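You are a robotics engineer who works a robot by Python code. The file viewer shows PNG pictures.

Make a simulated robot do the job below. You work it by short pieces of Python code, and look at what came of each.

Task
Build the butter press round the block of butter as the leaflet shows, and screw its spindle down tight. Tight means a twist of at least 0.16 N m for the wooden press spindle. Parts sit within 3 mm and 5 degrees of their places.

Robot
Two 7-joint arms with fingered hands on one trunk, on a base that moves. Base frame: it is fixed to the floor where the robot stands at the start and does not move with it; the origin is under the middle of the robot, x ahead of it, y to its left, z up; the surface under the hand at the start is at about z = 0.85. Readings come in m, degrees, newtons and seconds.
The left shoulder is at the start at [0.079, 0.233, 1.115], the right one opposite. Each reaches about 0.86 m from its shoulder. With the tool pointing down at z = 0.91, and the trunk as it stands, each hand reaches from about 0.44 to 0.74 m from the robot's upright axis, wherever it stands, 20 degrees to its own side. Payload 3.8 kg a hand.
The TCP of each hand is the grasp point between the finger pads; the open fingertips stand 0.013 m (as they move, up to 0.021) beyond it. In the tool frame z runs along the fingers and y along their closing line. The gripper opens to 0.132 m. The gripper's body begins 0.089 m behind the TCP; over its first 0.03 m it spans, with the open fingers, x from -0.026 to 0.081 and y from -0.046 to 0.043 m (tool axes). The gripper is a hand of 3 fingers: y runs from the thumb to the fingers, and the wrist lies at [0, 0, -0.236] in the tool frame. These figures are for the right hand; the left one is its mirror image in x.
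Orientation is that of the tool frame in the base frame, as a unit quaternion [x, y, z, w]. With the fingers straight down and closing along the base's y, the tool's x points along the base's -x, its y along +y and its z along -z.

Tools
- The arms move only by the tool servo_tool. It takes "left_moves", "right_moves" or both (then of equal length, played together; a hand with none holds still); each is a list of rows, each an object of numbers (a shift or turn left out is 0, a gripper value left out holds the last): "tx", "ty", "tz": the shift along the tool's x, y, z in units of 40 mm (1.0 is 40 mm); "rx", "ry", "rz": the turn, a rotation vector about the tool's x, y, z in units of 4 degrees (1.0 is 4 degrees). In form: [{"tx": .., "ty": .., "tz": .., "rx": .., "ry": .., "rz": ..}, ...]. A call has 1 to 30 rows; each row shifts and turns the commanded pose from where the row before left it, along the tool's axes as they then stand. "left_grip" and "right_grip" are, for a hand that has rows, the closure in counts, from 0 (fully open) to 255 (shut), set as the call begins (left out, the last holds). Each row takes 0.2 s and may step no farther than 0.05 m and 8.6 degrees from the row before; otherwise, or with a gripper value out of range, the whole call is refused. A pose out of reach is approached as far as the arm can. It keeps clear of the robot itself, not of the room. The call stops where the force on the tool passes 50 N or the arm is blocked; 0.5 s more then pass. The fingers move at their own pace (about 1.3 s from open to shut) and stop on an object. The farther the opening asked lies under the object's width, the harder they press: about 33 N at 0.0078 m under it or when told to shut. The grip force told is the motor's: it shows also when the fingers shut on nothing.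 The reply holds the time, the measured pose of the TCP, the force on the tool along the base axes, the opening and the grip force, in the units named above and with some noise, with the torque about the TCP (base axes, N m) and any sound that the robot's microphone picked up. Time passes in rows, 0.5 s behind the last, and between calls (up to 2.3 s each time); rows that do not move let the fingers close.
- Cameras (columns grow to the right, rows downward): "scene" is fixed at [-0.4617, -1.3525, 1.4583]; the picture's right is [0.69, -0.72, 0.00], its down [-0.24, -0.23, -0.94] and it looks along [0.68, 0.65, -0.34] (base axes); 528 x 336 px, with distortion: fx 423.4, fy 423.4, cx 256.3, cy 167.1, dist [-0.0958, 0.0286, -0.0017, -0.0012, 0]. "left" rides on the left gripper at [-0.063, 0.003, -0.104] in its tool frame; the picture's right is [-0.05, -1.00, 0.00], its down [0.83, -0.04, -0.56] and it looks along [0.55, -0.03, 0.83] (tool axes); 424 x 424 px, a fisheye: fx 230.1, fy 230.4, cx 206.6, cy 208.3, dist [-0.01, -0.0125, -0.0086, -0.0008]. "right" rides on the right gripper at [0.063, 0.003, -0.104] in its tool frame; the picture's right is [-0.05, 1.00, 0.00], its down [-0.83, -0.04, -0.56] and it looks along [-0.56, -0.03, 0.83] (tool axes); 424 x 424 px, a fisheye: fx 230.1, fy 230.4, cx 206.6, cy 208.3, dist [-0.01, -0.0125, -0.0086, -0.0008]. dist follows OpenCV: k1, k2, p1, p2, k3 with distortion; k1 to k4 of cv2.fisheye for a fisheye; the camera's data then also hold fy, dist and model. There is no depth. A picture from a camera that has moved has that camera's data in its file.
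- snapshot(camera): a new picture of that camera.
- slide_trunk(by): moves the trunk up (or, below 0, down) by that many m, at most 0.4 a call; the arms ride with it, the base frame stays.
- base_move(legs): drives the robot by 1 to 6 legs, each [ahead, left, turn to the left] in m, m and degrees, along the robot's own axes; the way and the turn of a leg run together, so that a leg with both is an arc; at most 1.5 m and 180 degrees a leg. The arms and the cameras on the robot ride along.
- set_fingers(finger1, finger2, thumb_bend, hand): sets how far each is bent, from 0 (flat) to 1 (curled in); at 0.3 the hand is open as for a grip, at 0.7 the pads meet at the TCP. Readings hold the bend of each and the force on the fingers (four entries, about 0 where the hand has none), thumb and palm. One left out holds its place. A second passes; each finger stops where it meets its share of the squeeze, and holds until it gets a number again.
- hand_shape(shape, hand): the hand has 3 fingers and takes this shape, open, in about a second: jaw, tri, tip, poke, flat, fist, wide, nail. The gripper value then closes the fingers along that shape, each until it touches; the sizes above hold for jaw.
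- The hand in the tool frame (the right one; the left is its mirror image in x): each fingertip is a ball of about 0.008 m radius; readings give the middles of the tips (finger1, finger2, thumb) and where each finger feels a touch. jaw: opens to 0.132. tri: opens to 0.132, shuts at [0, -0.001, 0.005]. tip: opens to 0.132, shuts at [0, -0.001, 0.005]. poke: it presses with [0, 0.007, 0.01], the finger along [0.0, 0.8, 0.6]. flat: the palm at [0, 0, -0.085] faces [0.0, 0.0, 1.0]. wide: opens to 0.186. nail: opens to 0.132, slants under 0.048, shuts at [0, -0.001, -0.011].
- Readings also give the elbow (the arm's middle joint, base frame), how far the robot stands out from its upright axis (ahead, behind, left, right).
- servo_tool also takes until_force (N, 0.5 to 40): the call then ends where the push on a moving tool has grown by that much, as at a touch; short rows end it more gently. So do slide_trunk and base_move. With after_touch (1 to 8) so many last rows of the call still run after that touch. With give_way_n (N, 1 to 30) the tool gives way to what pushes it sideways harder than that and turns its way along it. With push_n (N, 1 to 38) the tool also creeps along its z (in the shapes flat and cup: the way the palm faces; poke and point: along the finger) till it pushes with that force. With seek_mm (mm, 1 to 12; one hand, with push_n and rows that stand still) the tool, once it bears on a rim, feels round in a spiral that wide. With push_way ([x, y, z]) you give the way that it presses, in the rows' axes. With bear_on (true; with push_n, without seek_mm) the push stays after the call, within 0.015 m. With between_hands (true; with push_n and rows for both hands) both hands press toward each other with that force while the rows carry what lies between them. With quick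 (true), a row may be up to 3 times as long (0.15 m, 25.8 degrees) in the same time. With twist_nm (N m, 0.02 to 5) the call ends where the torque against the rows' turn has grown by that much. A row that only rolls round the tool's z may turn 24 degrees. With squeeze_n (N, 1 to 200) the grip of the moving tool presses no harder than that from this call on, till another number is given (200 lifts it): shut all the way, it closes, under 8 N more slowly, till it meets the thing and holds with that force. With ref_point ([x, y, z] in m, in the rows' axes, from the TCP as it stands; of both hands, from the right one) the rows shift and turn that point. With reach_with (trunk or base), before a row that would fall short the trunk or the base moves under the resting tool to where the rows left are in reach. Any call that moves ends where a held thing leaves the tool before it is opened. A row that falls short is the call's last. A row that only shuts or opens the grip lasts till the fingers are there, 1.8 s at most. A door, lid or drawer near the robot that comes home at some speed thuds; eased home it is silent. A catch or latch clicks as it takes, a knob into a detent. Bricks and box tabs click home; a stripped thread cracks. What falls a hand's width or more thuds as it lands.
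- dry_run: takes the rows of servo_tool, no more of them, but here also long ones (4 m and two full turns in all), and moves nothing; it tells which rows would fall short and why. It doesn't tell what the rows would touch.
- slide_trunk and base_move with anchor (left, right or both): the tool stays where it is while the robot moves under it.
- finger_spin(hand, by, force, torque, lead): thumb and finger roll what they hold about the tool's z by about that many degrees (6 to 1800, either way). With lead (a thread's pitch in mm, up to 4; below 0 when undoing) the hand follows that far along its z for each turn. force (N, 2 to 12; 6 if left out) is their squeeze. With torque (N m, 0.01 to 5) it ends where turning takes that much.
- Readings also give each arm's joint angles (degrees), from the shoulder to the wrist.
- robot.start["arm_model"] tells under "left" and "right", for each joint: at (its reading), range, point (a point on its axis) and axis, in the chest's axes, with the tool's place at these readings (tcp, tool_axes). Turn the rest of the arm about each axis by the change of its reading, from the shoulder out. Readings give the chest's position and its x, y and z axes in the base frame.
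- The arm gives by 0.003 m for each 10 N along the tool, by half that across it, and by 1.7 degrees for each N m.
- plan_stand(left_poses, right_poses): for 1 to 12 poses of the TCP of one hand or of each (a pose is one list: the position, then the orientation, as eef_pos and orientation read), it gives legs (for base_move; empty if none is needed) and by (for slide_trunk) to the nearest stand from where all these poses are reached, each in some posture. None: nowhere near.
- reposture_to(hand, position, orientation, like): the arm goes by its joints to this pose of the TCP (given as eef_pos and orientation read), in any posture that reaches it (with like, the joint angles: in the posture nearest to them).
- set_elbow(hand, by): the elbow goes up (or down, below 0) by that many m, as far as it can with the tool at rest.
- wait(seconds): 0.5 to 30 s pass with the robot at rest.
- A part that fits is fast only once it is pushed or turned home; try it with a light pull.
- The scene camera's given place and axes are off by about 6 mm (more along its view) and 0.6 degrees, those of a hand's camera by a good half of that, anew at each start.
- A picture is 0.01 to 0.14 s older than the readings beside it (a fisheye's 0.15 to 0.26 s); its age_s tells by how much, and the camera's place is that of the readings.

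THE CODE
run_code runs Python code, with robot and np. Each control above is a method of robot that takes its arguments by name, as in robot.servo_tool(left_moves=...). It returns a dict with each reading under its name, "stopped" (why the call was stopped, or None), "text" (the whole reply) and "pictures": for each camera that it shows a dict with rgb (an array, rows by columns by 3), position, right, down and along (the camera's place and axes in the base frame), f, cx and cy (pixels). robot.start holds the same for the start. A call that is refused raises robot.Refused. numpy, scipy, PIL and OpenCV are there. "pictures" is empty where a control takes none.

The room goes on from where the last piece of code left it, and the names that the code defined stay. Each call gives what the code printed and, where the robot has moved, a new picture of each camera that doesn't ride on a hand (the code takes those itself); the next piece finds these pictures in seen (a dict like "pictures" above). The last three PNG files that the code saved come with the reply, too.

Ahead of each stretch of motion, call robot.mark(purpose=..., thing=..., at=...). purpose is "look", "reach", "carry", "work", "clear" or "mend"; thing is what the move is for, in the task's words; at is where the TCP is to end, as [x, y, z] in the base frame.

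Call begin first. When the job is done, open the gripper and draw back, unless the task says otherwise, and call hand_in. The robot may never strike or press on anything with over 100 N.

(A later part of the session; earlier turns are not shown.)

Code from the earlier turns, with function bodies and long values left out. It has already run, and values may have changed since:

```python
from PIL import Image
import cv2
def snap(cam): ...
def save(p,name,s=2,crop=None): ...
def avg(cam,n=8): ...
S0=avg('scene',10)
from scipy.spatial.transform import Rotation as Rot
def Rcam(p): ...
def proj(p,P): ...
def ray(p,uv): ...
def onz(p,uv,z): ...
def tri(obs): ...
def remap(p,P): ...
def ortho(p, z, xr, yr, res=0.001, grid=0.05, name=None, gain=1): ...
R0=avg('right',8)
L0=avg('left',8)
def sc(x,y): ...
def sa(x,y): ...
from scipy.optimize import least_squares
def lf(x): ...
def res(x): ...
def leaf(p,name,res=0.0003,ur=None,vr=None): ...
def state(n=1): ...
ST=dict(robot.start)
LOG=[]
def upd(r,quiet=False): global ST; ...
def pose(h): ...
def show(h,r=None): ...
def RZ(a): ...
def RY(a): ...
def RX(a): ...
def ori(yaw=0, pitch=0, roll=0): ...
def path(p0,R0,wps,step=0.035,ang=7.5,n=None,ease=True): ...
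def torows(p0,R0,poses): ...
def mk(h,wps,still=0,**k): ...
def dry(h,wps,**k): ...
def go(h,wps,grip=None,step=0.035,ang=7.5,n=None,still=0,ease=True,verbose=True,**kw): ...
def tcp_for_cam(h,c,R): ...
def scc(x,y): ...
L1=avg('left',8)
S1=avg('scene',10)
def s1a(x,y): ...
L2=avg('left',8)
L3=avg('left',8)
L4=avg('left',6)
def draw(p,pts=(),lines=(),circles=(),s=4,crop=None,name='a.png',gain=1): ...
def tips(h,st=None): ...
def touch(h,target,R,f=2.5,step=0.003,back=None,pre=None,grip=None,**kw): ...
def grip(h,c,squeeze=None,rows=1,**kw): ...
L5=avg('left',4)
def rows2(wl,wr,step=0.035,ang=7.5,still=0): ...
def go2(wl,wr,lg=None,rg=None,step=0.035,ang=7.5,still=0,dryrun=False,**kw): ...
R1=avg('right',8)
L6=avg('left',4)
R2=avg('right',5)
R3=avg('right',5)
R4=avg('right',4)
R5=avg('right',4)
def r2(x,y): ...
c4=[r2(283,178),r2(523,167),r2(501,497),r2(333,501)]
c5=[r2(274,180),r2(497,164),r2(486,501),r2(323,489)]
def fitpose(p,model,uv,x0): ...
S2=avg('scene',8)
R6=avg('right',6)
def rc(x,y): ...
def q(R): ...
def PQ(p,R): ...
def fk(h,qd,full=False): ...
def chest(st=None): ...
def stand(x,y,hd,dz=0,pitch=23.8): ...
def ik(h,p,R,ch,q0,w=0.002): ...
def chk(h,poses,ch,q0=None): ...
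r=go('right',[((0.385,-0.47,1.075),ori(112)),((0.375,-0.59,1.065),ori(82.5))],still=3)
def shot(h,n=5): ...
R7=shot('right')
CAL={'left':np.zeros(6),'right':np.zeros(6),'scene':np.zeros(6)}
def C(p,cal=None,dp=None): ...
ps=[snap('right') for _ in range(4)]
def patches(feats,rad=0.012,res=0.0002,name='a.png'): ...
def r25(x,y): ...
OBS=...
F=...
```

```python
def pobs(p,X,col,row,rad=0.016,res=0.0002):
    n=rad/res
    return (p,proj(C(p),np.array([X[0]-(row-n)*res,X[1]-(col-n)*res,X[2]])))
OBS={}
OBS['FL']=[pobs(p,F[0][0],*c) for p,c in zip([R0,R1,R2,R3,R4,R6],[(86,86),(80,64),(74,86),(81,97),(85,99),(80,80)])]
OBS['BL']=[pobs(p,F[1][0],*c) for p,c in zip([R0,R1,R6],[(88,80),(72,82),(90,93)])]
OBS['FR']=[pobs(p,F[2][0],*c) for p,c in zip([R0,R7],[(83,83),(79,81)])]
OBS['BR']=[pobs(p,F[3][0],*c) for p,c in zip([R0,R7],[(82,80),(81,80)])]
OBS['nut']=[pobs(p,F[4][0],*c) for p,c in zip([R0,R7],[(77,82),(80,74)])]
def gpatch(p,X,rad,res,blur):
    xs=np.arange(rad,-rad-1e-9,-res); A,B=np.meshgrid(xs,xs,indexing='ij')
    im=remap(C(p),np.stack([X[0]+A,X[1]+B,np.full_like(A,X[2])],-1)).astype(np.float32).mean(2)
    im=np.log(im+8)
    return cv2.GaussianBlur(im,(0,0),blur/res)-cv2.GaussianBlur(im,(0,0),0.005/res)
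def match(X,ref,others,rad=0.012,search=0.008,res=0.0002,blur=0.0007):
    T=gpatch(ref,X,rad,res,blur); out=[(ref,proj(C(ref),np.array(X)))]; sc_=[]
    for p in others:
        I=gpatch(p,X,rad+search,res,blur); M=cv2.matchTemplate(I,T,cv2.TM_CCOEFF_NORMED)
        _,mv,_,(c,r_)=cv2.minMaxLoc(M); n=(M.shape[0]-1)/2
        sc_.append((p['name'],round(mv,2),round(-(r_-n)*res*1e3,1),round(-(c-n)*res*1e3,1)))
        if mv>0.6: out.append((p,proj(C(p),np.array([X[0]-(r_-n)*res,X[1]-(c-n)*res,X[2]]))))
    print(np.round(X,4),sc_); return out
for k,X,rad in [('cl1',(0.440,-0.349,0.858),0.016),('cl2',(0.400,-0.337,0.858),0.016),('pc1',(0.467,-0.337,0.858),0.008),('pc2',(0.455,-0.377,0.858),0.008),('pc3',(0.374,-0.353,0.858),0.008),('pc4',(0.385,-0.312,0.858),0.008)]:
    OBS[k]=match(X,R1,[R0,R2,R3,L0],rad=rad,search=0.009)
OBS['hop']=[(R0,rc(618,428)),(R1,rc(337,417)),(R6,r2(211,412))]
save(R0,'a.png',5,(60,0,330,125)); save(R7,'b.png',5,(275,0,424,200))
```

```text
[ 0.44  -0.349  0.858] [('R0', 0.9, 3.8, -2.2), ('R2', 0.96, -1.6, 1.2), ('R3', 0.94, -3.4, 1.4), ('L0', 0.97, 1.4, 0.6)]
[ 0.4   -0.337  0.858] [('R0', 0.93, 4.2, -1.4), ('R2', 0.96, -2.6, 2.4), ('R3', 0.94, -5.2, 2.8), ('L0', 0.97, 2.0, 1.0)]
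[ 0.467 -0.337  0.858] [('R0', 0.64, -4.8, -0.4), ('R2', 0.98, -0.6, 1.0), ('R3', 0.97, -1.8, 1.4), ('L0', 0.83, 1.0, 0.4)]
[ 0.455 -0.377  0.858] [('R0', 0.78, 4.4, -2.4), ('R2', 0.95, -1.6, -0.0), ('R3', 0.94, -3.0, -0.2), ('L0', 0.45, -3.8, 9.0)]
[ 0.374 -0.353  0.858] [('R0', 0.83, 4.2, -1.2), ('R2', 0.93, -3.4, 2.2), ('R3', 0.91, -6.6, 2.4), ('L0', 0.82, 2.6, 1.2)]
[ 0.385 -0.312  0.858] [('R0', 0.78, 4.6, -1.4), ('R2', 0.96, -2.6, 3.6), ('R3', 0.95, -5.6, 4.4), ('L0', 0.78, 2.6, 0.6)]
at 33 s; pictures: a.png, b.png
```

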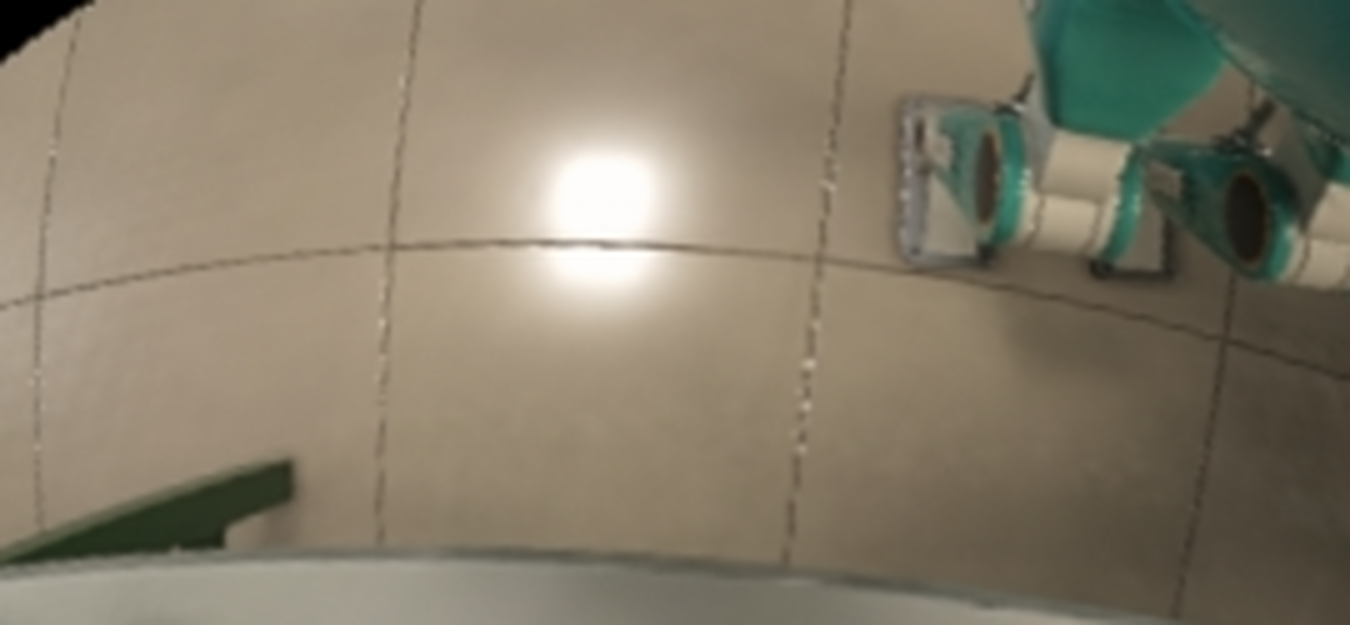

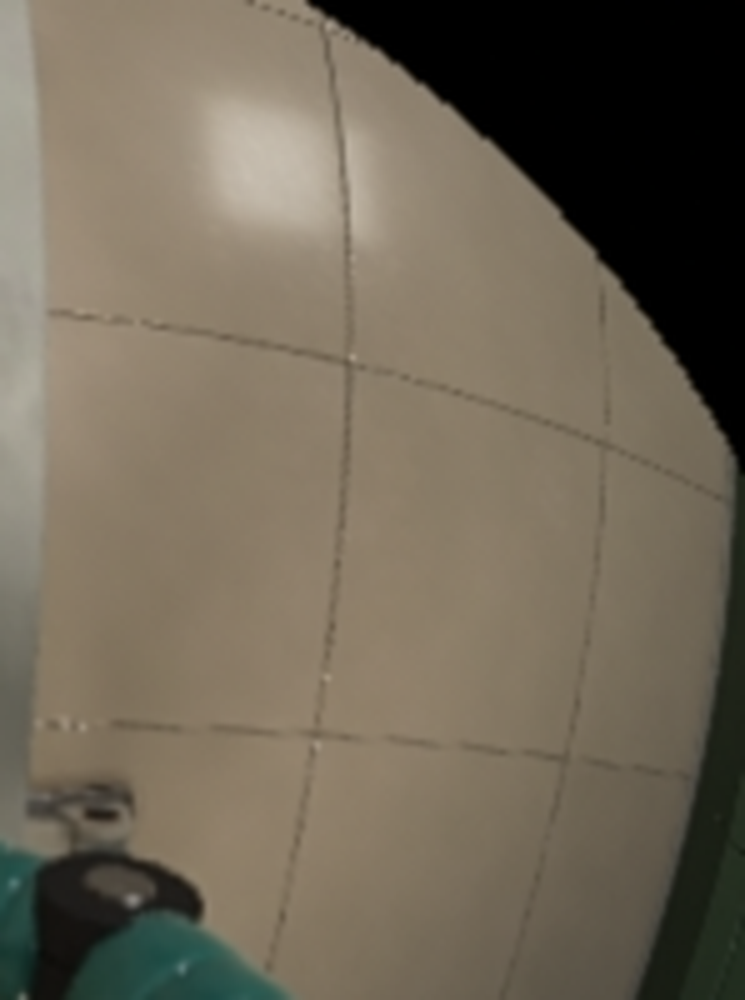

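```python
def cr(x,y,s,x0,y0): return np.array([(x+.5)/s-.5+x0,(y+.5)/s-.5+y0])
for p,uv in [(R0,cr(41,296,5,60,0)),(R0,cr(392,246,5,60,0)),(R0,cr(820,259,5,60,0)),(R0,cr(1225,339,5,60,0)),(R7,cr(325,24,5,275,0)),(R7,cr(350,363,5,275,0)),(R7,cr(318,734,5,275,0)),(L0,rc(723,564)),(L0,rc(178,485))]:
    print(p['name'],onz(p,uv,0))
OBS['t1']=[(R0,cr(41,296,5,60,0)),(R7,cr(325,24,5,275,0))]
OBS['t2']=[(R0,cr(392,246,5,60,0)),(R7,cr(350,363,5,275,0))]
OBS['t3']=[(R0,cr(820,259,5,60,0)),(R7,cr(318,734,5,275,0))]
OBS['pc1']=[o for o in OBS['pc1'] if o[0] is not R0]
# left features
for i,(a,b) in enumerate(zip([(372,253),(596,251),(572,571),(397,570)],[(363,106),(721,133),(636,615),(383,606)])): OBS['hoop%d'%i]=[(L3,rc(*a)),(L4,rc(*b))]
OBS['fs1']=[(L3,rc(406,625)),(L4,rc(393,679)),(L5,rc(373,740)),(L6,r2(380,379))]
OBS['fs2']=[(L3,rc(599,626)),(L4,rc(662,685)),(L5,rc(671,748)),(L6,r2(507,384))]
OBS['ym']=[(L2,rc(277,575)),(L3,rc(982,422)),(L6,r2(748,269))]
OBS['yh']=[(L2,rc(319,398)),(L1,rc(38,570)),(L6,r2(811,291))]
OBS['lBL']=[(L2,rc(408,490)),(L3,rc(997,503)),(L6,r2(766,331))]
OBS['lidc']=[(L3,rc(699,234)),(L4,rc(858,139)),(L5,rc(919,139))]
OBS['lidd']=[(L3,rc(702,353)),(L4,rc(855,308)),(L5,rc(913,337))]
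ZP={'t1':(0,0.001),'t2':(0,0.001),'t3':(0,0.001)}
for k in ['cl1','cl2','pc1','pc2','pc3','pc4']: ZP[k]=(0.858,0.0007)
for i in range(4): ZP['hoop%d'%i]=(0.864,0.001)
PTS={}; DP={}
def BA(verbose=True,sig=0.4,extra=None):
    global CAL,PTS,DP
    keys=list(OBS); ims={}
    for k in keys:
        for p,uv in OBS[k]: ims[p['name']]=p
    names=list(ims)
    X0=np.concatenate([PTS[k] if k in PTS else tri([(C(p),uv) for p,uv in OBS[k]])[0] for k in keys])
    x0=np.r_[CAL['left'],CAL['right'],CAL['scene'],np.zeros(6*len(names)),X0]; n0=18+6*len(names)
    byim={n:[(i,uv) for i,k in enumerate(keys) for p,uv in OBS[k] if p['name']==n] for n in names}
    sm=np.r_[[0.003]*3,[np.radians(0.35)]*3]
    def f(x,det=False):
        cal={'left':x[:6],'right':x[6:12],'scene':x[12:18]}; X=x[n0:].reshape(-1,3); out=[];D={}
        for j,n in enumerate(names):
            dp=x[18+6*j:24+6*j]; c=C(ims[n],cal,dp); idx=[i for i,_ in byim[n]]
            e=proj(c,X[idx])-np.array([uv for _,uv in byim[n]]); out.append(e.ravel()/sig); D[n]={keys[i]:np.round(ee,1).tolist() for i,ee in zip(idx,e) if np.abs(ee).max()>0.7}
            k_=ims[n].get('loose',1)
            out.append(dp/np.r_[[0.0003*k_]*3,[np.radians(0.06)*k_]*3])
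        out+= [x[:6]/sm,x[6:12]/sm,x[12:18]/sm/2]
        out.append(np.array([(X[keys.index(k)][2]-z)/s for k,(z,s) in ZP.items() if k in keys]))
        if extra: out.append(extra({k:X[i] for i,k in enumerate(keys)}))
        return D if det else np.concatenate(out)
    o=least_squares(f,x0,loss='soft_l1',f_scale=1.5,x_scale=0.001,max_nfev=25); x=o.x
    CAL={'left':x[:6],'right':x[6:12],'scene':x[12:18]}; PTS={k:x[n0+3*i:n0+3*i+3] for i,k in enumerate(keys)}; DP={n:x[18+6*j:24+6*j] for j,n in enumerate(names)}
    sd=np.sqrt(np.diag(np.linalg.pinv(o.jac.T@o.jac)))
    if verbose:
        for j,h in enumerate(CAL): print(h,np.round(CAL[h][:3]*1e3,2),np.round(np.degrees(CAL[h][3:]),2),'sd',np.round(sd[6*j:6*j+3]*1e3,2),np.round(np.degrees(sd[6*j+3:6*j+6]),2))
        print({n:d for n,d in f(x,True).items() if d}); print('cost',o.cost)
for p in (R2,R3,R1,L1,L2,L3,L4,L6): p['loose']=2.5
BA()
for k in PTS: print(k,PTS[k])
```

```text
R0 [-0.0283 -1.1349  0.    ]
R0 [ 0.0348 -0.6856  0.    ]
R0 [ 0.0997 -0.2374  0.    ]
R0 [0.1633 0.2116 0.    ]
R7 [-0.4753 -1.0747  0.    ]
R7 [-0.4056 -0.6207  0.    ]
R7 [-0.3436 -0.1736  0.    ]
L0 [-0.4015 -0.6303  0.    ]
L0 [-0.2346  0.7456  0.    ]
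left [ 0.77  1.97 -1.58] [-0.26 -0.11  0.74] sd [1.7  1.39 1.54] [0.24 0.2  0.23]
right [16.25  0.72  5.56] [ 1.25 -2.32 -2.59] sd [3.66 1.82 1.67] [0.38 0.7  0.78]
scene [ 0. -0.  0.] [-0. -0.  0.] sd [6. 6. 6.] [0.7 0.7 0.7]
{'R0': {'FL': [1.4, -0.6], 'BL': [1.2, -0.5], 'FR': [-0.6, 1.2], 'nut': [-0.9, 2.9], 'hop': [0.6, 2.4], 't1': [3.4, -3.2], 't2': [1.4, -0.7], 't3': [-2.6, -0.2]}, 'R2': {'FL': [0.8, -0.2]}, 'R3': {'FL': [1.2, 0.0]}, 'R4': {'FL': [-0.2, -0.8]}, 'R6': {'FL': [-0.4, 1.2], 'hop': [1.2, -0.0]}, 'R7': {'BR': [0.0, 3.7], 't1': [-37.8, 3.0], 't2': [-49.6, 3.0], 't3': [-50.3, 7.4]}, 'L0': {'pc3': [0.2, -0.8], 'pc4': [0.2, 0.8]}}
cost 2057.122343865613
FL [ 0.3667 -0.4827  0.8656]
BL [ 0.4645 -0.4925  0.8721]
FR [ 0.3393 -0.6947  0.8928]
BR [ 0.4348 -0.7037  0.8917]
nut [ 0.2981 -0.6571  0.8852]
cl1 [ 0.4357 -0.355   0.8579]
cl2 [ 0.396  -0.3431  0.8579]
pc1 [ 0.4629 -0.3427  0.8583]
pc2 [ 0.451  -0.3832  0.8581]
pc3 [ 0.3712 -0.3593  0.8574]
pc4 [ 0.3809 -0.318   0.8581]
hop [ 0.4044 -0.2653  0.8562]
t1 [ 0.0295 -0.9103  0.4123]
t2 [ 0.0522 -0.6549  0.257 ]
t3 [ 0.0961 -0.3087  0.2007]
hoop0 [0.4676 0.3221 0.8644]
hoop1 [0.549  0.3093 0.8632]
hoop2 [0.5263 0.1648 0.8639]
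hoop3 [0.4437 0.1773 0.8639]
fs1 [0.4375 0.1396 0.8626]
fs2 [0.5375 0.128  0.8653]
ym [0.7458 0.229  0.8732]
yh [0.8399 0.2161 0.8733]
lBL [0.7911 0.1683 0.8633]
lidc [0.5905 0.3132 0.8597]
lidd [0.5888 0.265  0.8623]
at 33 s; pictures: none, as the robot has not moved
```

```python
for k in ('t1','t2','t3'): OBS.pop(k); ZP.pop(k)
TL={}
def addtile(p,uv):
    X=onz(p,uv,0); d=RZ(8.1).apply(X-np.array([0.0348,-0.6856,0]))/0.4535; ij=(int(round(d[0])),int(round(d[1])))
    k='T%d_%d'%ij; OBS.setdefault(k,[]).append((p,uv)); TL[k]=ij; ZP[k]=(0,0.0005); PTS[k]=X; print(p['name'],k,d[:2])
CAL={'left':np.zeros(6),'right':np.zeros(6),'scene':np.zeros(6)}; PTS={}
for p,uv in [(R0,cr(41,296,5,60,0)),(R0,cr(392,246,5,60,0)),(R0,cr(820,259,5,60,0)),(R0,cr(1225,339,5,60,0)),(R7,cr(325,24,5,275,0)),(R7,cr(350,363,5,275,0)),(R7,cr(318,734,5,275,0)),(R7,cr(608,443,5,275,0)),(R7,cr(567,758,5,275,0)),(L0,rc(723,564)),(L3,rc(147,313)),(L3,rc(136,120))]: addtile(p,uv)
def lattice(X):
    z=np.array([complex(*TL[k]) for k in TL]); w=np.array([X[k][0]+1j*X[k][1] for k in TL])
    A=np.stack([z,np.ones_like(z)],1); s=np.linalg.lstsq(A,w,rcond=None)[0]; e=w-A@s
    out=[e.real/0.0005,e.imag/0.0005]
    a,b,c,d=[X[k] for k in('FL','BL','BR','FR')]
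    out.append((a+c-b-d)/0.0002); out.append(np.array([a[2]-b[2],a[2]-d[2],np.linalg.norm(a-c)-np.linalg.norm(b-d)])/0.0002)
    return np.concatenate(out)
BA(extra=lattice)
for k in PTS: print(k,PTS[k])
```

```text
R0 T0_-1 [ 0.0019 -1.0005]
R0 T0_0 [ 0.0001 -0.    ]
R0 T0_1 [0.0023 0.9986]
R0 T0_2 [0.0018 1.9987]
R7 T-1_-1 [-0.9927 -1.0079]
R7 T-1_0 [-0.9815  0.0049]
R7 T-1_1 [-0.9851  1.0002]
R7 T-2_0 [-1.9908 -0.0032]
R7 T-2_1 [-1.9778  0.9997]
L0 T-1_0 [-0.9697 -0.0147]
L3 T-1_2 [-1.014   1.9766]
L3 T-1_3 [-1.0062  2.9724]
left [ 0.06  0.39 -1.86] [-0.07 -0.18  0.24] sd [1.47 0.97 1.19] [0.12 0.16 0.13]
right [ 0.62 -4.46  5.45] [-0.13  0.08 -0.  ] sd [0.66 0.67 1.  ] [0.11 0.11 0.14]
scene [-0.  0. -0.] [-0. -0. -0.] sd [6. 6. 6.] [0.7 0.7 0.7]
{'R1': {'hop': [-0.9, 0.3]}, 'R4': {'FL': [-0.1, -0.7]}, 'R6': {'FL': [-0.4, 0.9], 'hop': [1.0, -0.2]}, 'L0': {'T-1_0': [-0.7, -0.0]}, 'L3': {'T-1_2': [1.1, -0.1]}}
cost 55.6264642418584
FL [ 0.3671 -0.4764  0.8695]
BL [ 0.4662 -0.4904  0.8694]
FR [ 0.3368 -0.69    0.8695]
BR [ 0.4359 -0.7041  0.8694]
nut [ 0.2928 -0.6485  0.8643]
cl1 [ 0.44   -0.3497  0.8581]
cl2 [ 0.4009 -0.3372  0.8581]
pc1 [ 0.4666 -0.3383  0.8578]
pc2 [ 0.4544 -0.3772  0.8583]
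pc3 [ 0.3754 -0.3526  0.8581]
pc4 [ 0.3866 -0.3124  0.8581]
hop [ 0.4105 -0.26    0.8532]
hoop0 [0.4664 0.3238 0.8644]
hoop1 [0.5475 0.3115 0.8631]
hoop2 [0.5259 0.1679 0.8637]
hoop3 [0.4436 0.1794 0.8639]
fs1 [0.4374 0.141  0.8615]
fs2 [0.5376 0.1297 0.8635]
ym [0.7468 0.2319 0.8698]
yh [0.8422 0.2198 0.8699]
lBL [0.7937 0.1707 0.8588]
lidc [0.5891 0.3157 0.8588]
lidd [0.5878 0.2675 0.8611]
T0_-1 [-0.023  -1.1294 -0.    ]
T0_0 [ 0.0396 -0.6829 -0.    ]
T0_1 [ 0.1023 -0.2364  0.    ]
T0_2 [0.1649 0.21   0.    ]
T-1_-1 [-0.4694 -1.0668  0.    ]
T-1_0 [-0.4067 -0.6204 -0.    ]
T-1_1 [-0.3441 -0.1738 -0.    ]
T-2_0 [-0.8533 -0.5577  0.    ]
T-2_1 [-0.7906 -0.1112 -0.    ]
T-1_2 [-0.2817  0.2727  0.0001]
T-1_3 [-0.2189  0.7192 -0.    ]
at 33 s; pictures: none, as the robot has not moved
```

```python
def setpress():
    global PO,PYAW,PR
    a,b,c,d=[PTS[k] for k in('FL','BL','BR','FR')]; PO=(a+b+c+d)/4; PO=np.array([PO[0],PO[1],0]); v=(a+b-c-d); PYAW=np.degrees(np.arctan2(v[1],v[0]))-90; PR=RZ(PYAW); print(PO,PYAW)
setpress()
def W(x,y=None,z=None):
    v=np.array(x,float) if y is None else np.array([x,y,z],float)
    return PR.apply(v.reshape(-1,3)).reshape(v.shape)+PO
def Pf(X): 
    X=np.asarray(X,float); return PR.inv().apply((X-PO).reshape(-1,3)).reshape(X.shape)
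def plane(p,O,ex,ey,xr,yr,res=0.0002,grid=0.01,gain=1.4,name=None,cal=True,scale=1.0):
    # picture: up=+ex, left=+ey
    xs=np.arange(xr[1],xr[0],-res); ys=np.arange(yr[1],yr[0],-res); X,Y=np.meshgrid(xs,ys,indexing='ij')
    im=remap(C(p) if cal else p,np.array(O)+X[...,None]*np.array(ex)+Y[...,None]*np.array(ey))
    im=np.ascontiguousarray(np.clip(255*scale*(im/255.)**(1/gain),0,255).astype(np.uint8))
    if grid:
        ov=im.copy(); gx=np.arange(np.ceil(xr[0]/grid)*grid,xr[1],grid); gy=np.arange(np.ceil(yr[0]/grid)*grid,yr[1],grid)
        for x in gx: r=int(round((xr[1]-x)/res)); cv2.line(ov,(0,r),(im.shape[1],r),(0,255,255),1)
        for y in gy: c=int(round((yr[1]-y)/res)); cv2.line(ov,(c,0),(c,im.shape[0]),(0,255,255),1)
        im=cv2.addWeighted(im,0.8,ov,0.2,0)
        for x in gx: cv2.putText(im,'%d'%round(x*1000),(2,int(round((xr[1]-x)/res))-2),0,0.4,(255,255,0),1)
        for y in gy: cv2.putText(im,'%d'%round(y*1000),(int(round((yr[1]-y)/res))+2,12),0,0.4,(255,255,0),1)
    if name: Image.fromarray(im).save(name)
    return im
def ptop(p,z,xr=(-0.07,0.07),yr=(-0.135,0.135),**k): return plane(p,W(0,0,z),PR.apply([1,0,0]),PR.apply([0,1,0]),xr,yr,**k)
Image.fromarray(np.vstack([ptop(R7,0.868),ptop(R1,0.868)])).save('a.png')
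ptop(R0,0.868,name='b.png')
draw(C(R7),circles=[(t,0.008) for t in tips('right',R7['st'])],s=6,crop=(110,140,330,260),name='c.png')
```

```text
[ 0.4015 -0.5902  0.    ] -8.075792621558051
at 33 s; pictures: a.png, b.png, c.png
```

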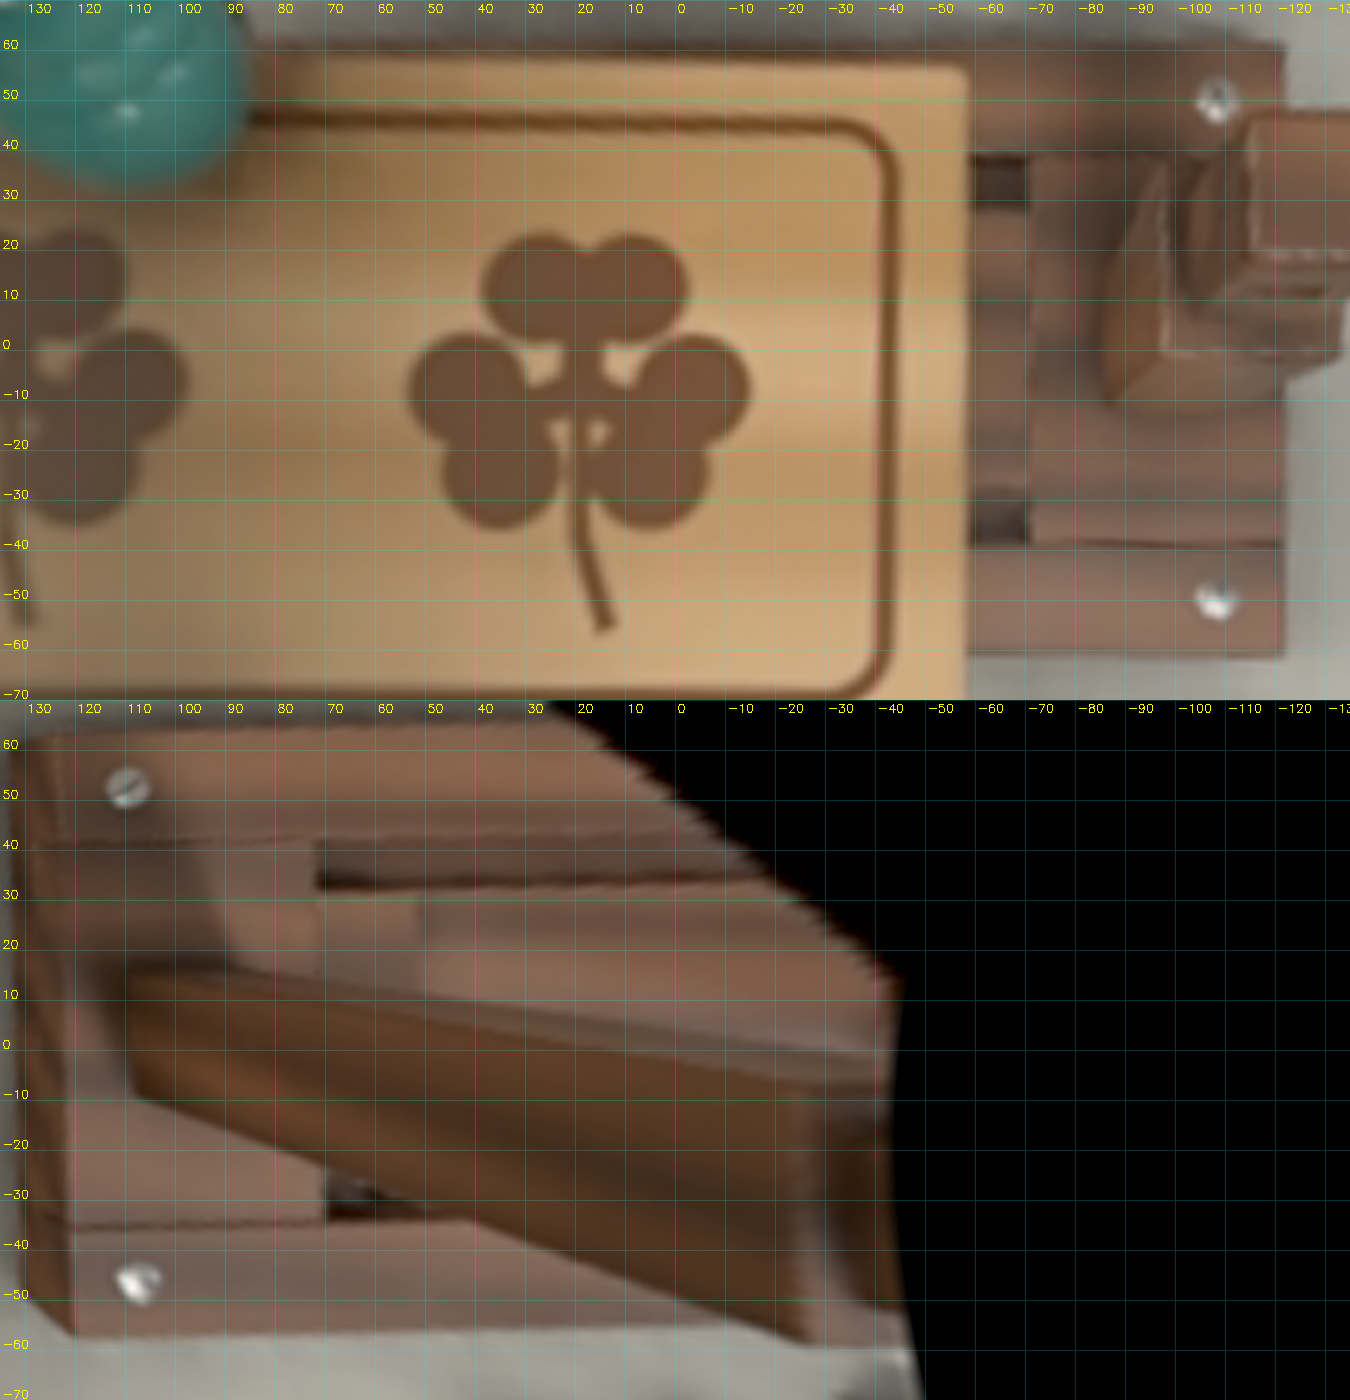

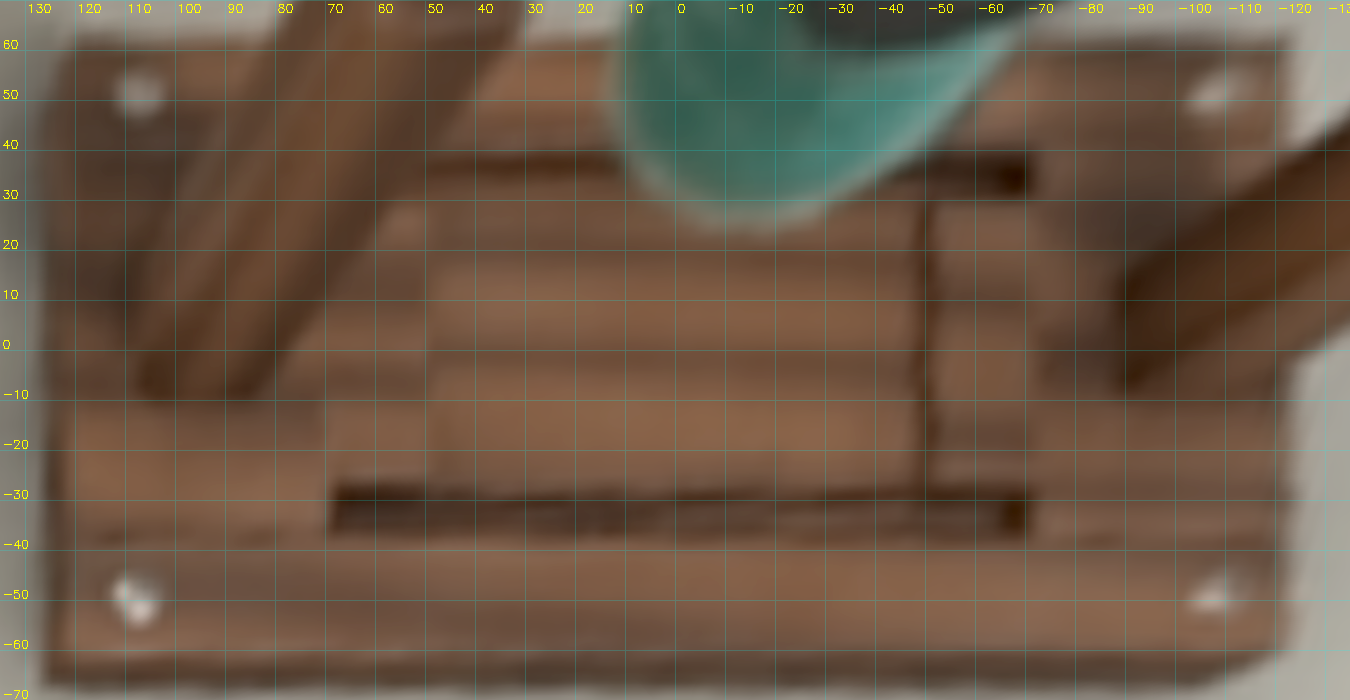

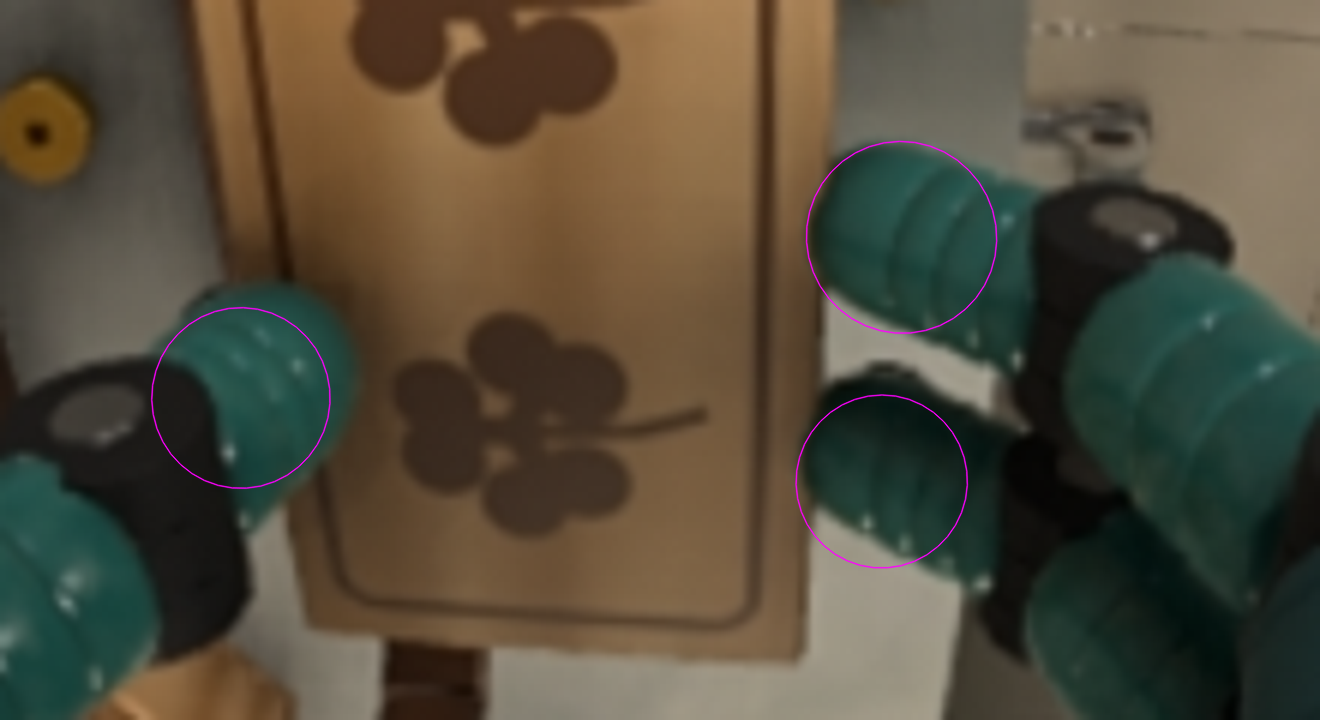

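```python
for p in (R1,R2,L1,L2,L3,L4,L6): p['loose']=12
R3['loose']=2
BA(extra=lattice); setpress()
for k in ['FL','BL','FR','BR','cl1','cl2','pc1','pc2','pc3','pc4']: print(k,PTS[k])
print({n:(np.round(d[:3]*1e3,1).tolist(),np.round(np.degrees(d[3:]),2).tolist()) for n,d in DP.items()})
draw(C(R7),circles=[(t,0.008) for t in tips('right',R7['st'])],s=6,crop=(110,140,330,260),name='c.png')
P4=np.array([onz(C(R4),c,0.858) for c in c4]); print(P4,P4.mean(0),[np.linalg.norm(P4[i]-P4[(i+1)%4]) for i in range(4)])
```

```text
left [ 0.46  1.1  -2.51] [-0.01 -0.35  0.11] sd [1.92 1.25 1.4 ] [0.14 0.19 0.2 ]
right [ 1.09 -5.27  5.55] [-0.22 -0.01  0.09] sd [0.69 0.71 1.04] [0.11 0.12 0.16]
scene [ 0. -0. -0.] [ 0. -0.  0.] sd [6. 6. 6.] [0.7 0.7 0.7]
{'R6': {'FL': [-0.4, 0.9]}}
cost 30.77153324411251
[ 0.4011 -0.5905  0.    ] -8.167001655698115
FL [ 0.3669 -0.4766  0.8693]
BL [ 0.4659 -0.4908  0.8692]
FR [ 0.3363 -0.6901  0.8692]
BR [ 0.4353 -0.7043  0.8691]
cl1 [ 0.4403 -0.3497  0.858 ]
cl2 [ 0.401  -0.3371  0.858 ]
pc1 [ 0.467  -0.3385  0.8577]
pc2 [ 0.4547 -0.3775  0.8582]
pc3 [ 0.3753 -0.3525  0.8581]
pc4 [ 0.3867 -0.3122  0.8582]
{'R0': ([0.0, -0.1, -0.1], [0.0, -0.01, -0.0]), 'R1': ([1.1, 3.0, -3.2], [0.03, -0.84, 0.68]), 'R2': ([0.1, 0.5, -1.4], [-0.2, -0.06, -0.19]), 'R3': ([-0.5, -0.6, -0.7], [0.04, -0.02, -0.05]), 'R4': ([-0.0, -0.5, 0.0], [0.03, -0.01, -0.03]), 'R6': ([0.3, 0.6, 0.3], [-0.03, 0.02, 0.06]), 'R7': ([-0.1, 0.1, 0.0], [-0.01, 0.01, -0.01]), 'L0': ([0.0, -0.0, -0.0], [0.0, -0.03, 0.01]), 'L3': ([-2.0, 0.4, 2.6], [0.1, 0.45, 0.69]), 'L4': ([-0.4, -0.7, 0.5], [-0.02, 0.21, 0.06]), 'L5': ([0.0, 0.0, -0.0], [-0.0, 0.01, -0.01]), 'L6': ([1.1, 0.8, 0.3], [0.02, 0.37, 0.23]), 'L2': ([-0.7, -1.1, 2.5], [0.03, 0.11, -0.03]), 'L1': ([-0.2, 0.1, -0.3], [-0.02, -0.11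, -0.02])}
[[ 0.4738 -0.3351  0.858 ]
 [ 0.4578 -0.3855  0.858 ]
 [ 0.3663 -0.3562  0.858 ]
 [ 0.3825 -0.3056  0.858 ]] [ 0.4201 -0.3456  0.858 ] [np.float64(0.05285362388329139), np.float64(0.09610146339896032), np.float64(0.053122878962690474), np.float64(0.0960051556441533)]
at 33 s; pictures: c.png
```

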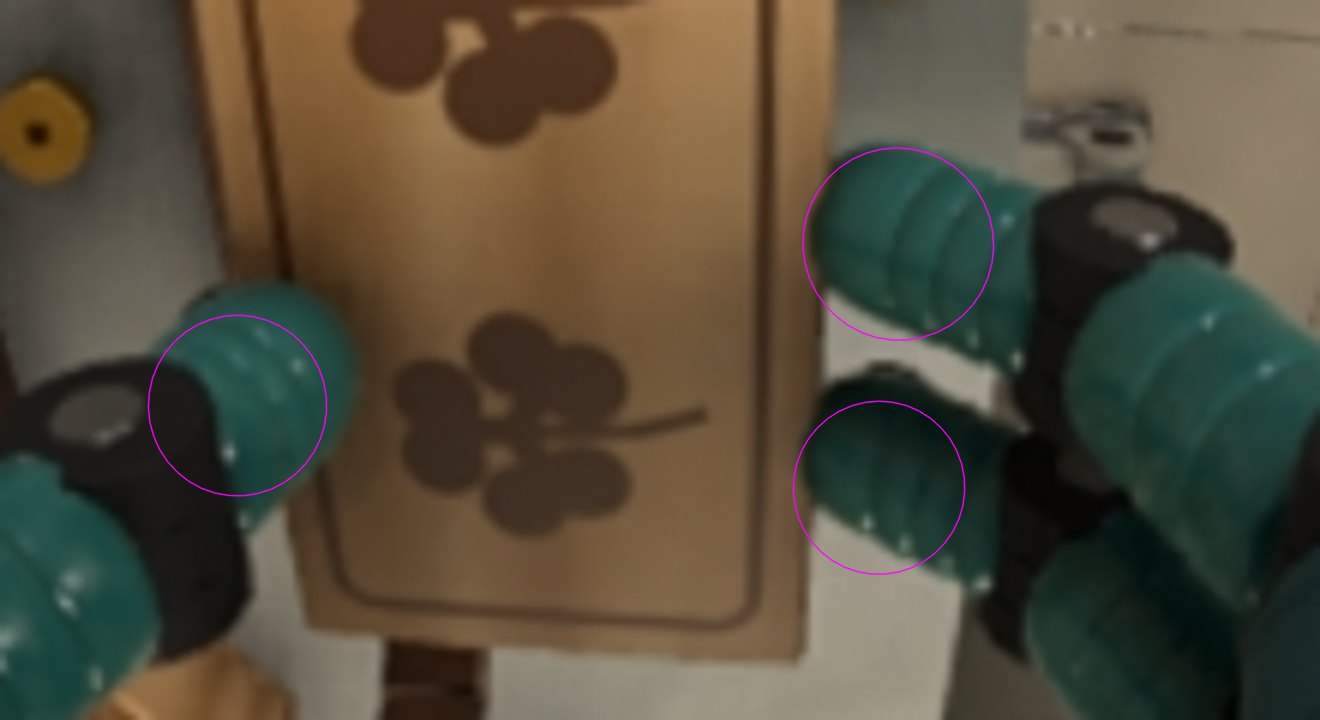

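```python
def tpose(p): return np.array(p['st'][p['h']+'_eef_pos']),Rot.from_quat(p['st'][p['h']+'_orientation'])
def rect(a,b,z=0): return np.array([[a/2,b/2,z],[a/2,-b/2,z],[-a/2,-b/2,z],[-a/2,b/2,z]])
# plate model in press-like axes: x across (far +), y along (left +); corners as seen: near-camera end is -y
PLm=np.array([[0.0265,-0.048,0],[-0.0265,-0.048,0],[-0.0265,0.048,0],[0.0265,0.048,0]])
def inhand(p,model,uv,X0,R0_):
    x,f=fitpose(C(p),model,uv,np.r_[X0,R0_.as_rotvec()]); tp,tR=tpose(p)
    Ro=Rot.from_rotvec(x[3:]); print('fit res',np.round(f,2),'press frame',Pf(x[:3]),np.round((PR.inv()*Ro).as_euler('xyz',degrees=True),2))
    return tR.inv().apply(x[:3]-tp),tR.inv()*Ro
def tcp_for(H,X,Ro):
    R=Ro*H[1].inv(); return np.array(X)-R.apply(H[0]),R
Hp=inhand(R7,PLm,c5,pose('right')[0],PR); print(Hp[0])
p1,Rq=tcp_for(Hp,W(0,0,0.905),PR); print(p1,Pf(p1),Rq.apply([0,0,1]))
dry('right',[((p1[0],p1[1],1.0),Rq),(p1,Rq),(p1-[0,0,0.035],Rq)])
```

```text
fit res [-0.08 -0.47 -0.21  0.4   0.19  0.01  0.1   0.05] press frame [-0.0238 -0.015   1.0538] [ 1.8   9.15 -0.09]
[ 0.0119 -0.0039  0.0121]
[ 0.3971 -0.5775  0.9159] [-0.0058  0.0123  0.9159] [ 0.1458 -0.0571 -0.9877]
7 every row is in reach
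right fingertips at the last pose, as now bent (base frame): [[0.37, -0.585, 0.872], [0.373, -0.561, 0.871], [0.427, -0.58, 0.881]]
at 33 s; pictures: scene
```

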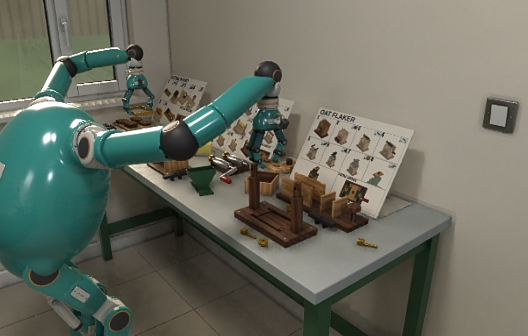

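```python
p1,Rq=tcp_for(Hp,W(0,0,0.897),PR)
r=go('right',[((p1[0]-0.003,p1[1],1.0),Rq),(p1,Rq)],still=3,step=0.03)
R8=shot('right'); R8['name']='R8'; save(R8,'a.png',2.5); ptop(R8,0.868,name='b.png')
print(Pf(pose('right')[0]),Pf(p1),np.degrees((Rq.inv()*pose('right')[1]).as_rotvec()))
```

```text
right t 34.7 stop stopped in row 6 (right hand): the held thing left the tool; the commanded pose is now the measured one p [ 0.3956 -0.58    0.9816] q [-0.6568  0.7498 -0.07    0.038 ] F [-0.1, -0.6, 0.0] M [-0.01, 0.0, 0.01] open 0.0171 gf 0.1 J [-2.9, 91.7, 45.8, 94.8, -90.4, 101.0, 12.2]
[-0.0069  0.0096  0.9816] [-0.0058  0.0123  0.9079] [ 0.1638 -0.1404 -0.0836]
at 35 s; pictures: scene, a.png, b.png
```

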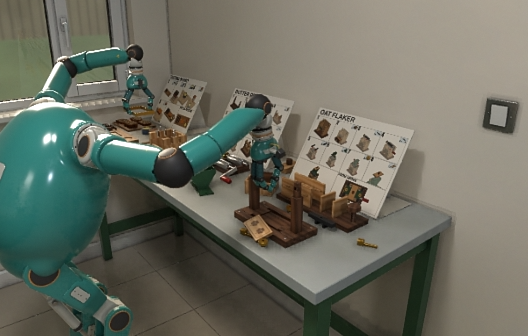

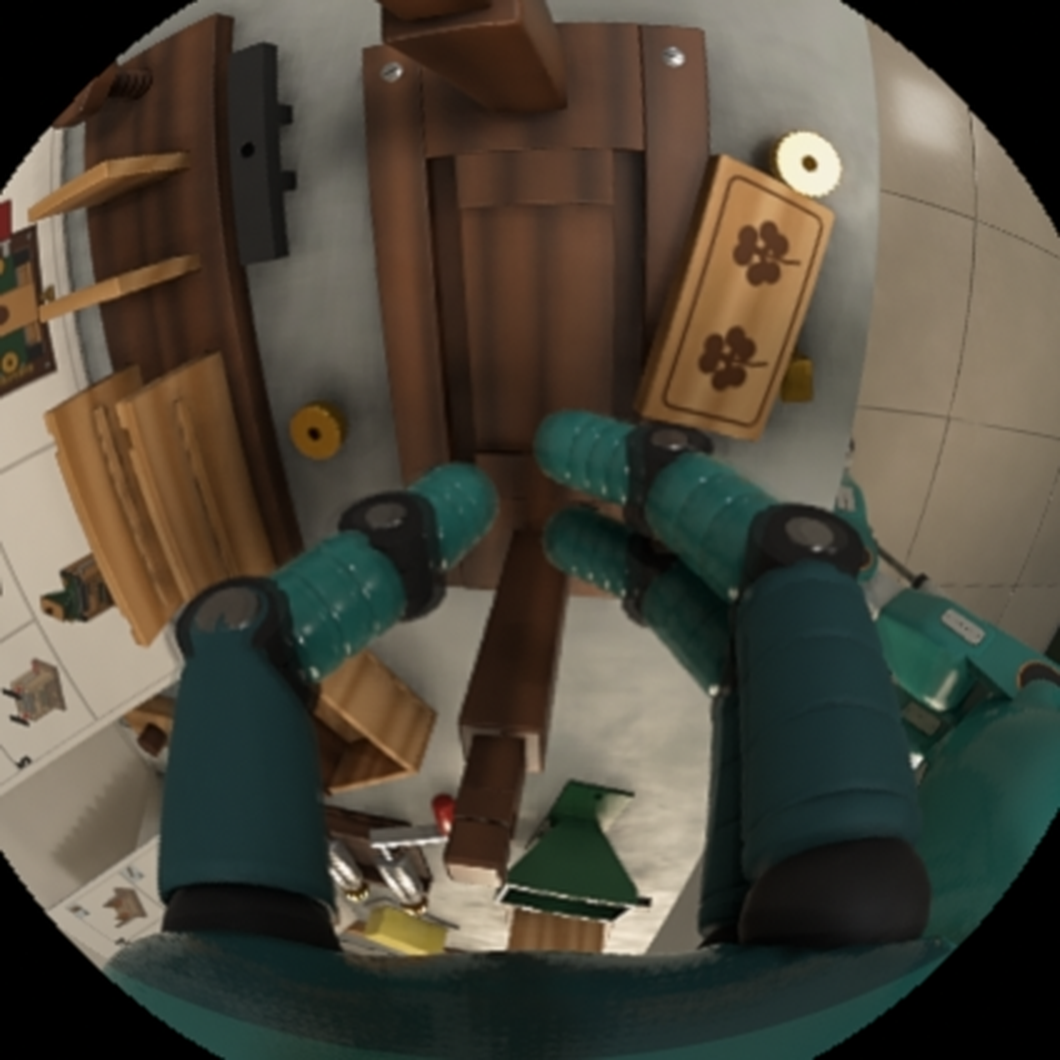

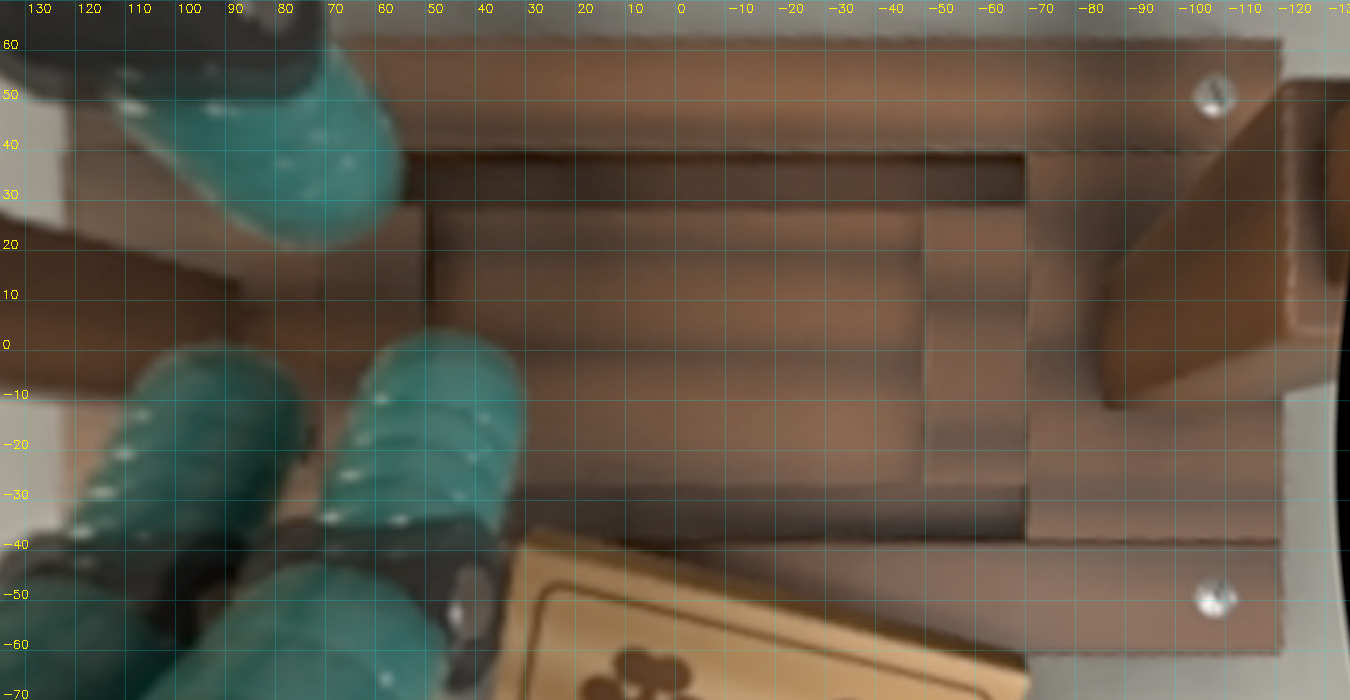

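```python
R9=shot('right',6); R9['name']='R9'; S3=avg('scene',8); S3['h']='scene'; S3['name']='S3'
print(np.abs(R9['rgb']-R8['rgb']).mean(), R9['position']-R8['position'])
save(R9,'a.png',8,(240,40,360,190)); save(S3,'b.png',14,(228,200,300,255))
print(LOG[-1]['text'][-900:])
```

```text
2.530902097919386 [ 0. -0. -0.]
8, 0.9816]
right_orientation: [-0.657, 0.75, -0.07, 0.038]
right_ft_force: [-0.1, -0.6, 0.0]
right_moment: [-0.01, 0.0, 0.01]
right_opening: 0.0171
right_grasp_force: 0.1
right_shape: jaw
right_bend: [0.65, 0.64, 0.65]
right_finger forces: [0.1, 0.1, 0.0, 0.0, 0.1, 0.0]
right_fingertips: [[0.0122, 0.0177, 0.0061], [-0.0116, 0.0169, 0.0053], [0.0001, -0.0173, 0.004]]
right_joint angles: [-2.9, 91.7, 45.8, 94.8, -90.4, 101.0, 12.2]
right_elbow: [0.0751, -0.5636, 1.1141]
right joints allow a turn about the tool's z of: [160.0, -180.0]
trunk travel left (down, up): [-0.404, 0.078]
robot x, y, heading: [-0.0013, 0.0022, 0.1]
stands out: [0.55, 0.28, 0.532, 0.659]
chest position: [0.0323, -0.0002, 1.1029]
chest axes: [[0.9163, -0.0001, -0.4004], [0.0, 1.0, -0.0002], [0.4004, 0.0002, 0.9163]]
stopped in row 6 (right hand): the held thing left the tool; the commanded pose is now the measured one
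at 35 s; pictures: a.png, b.png
```

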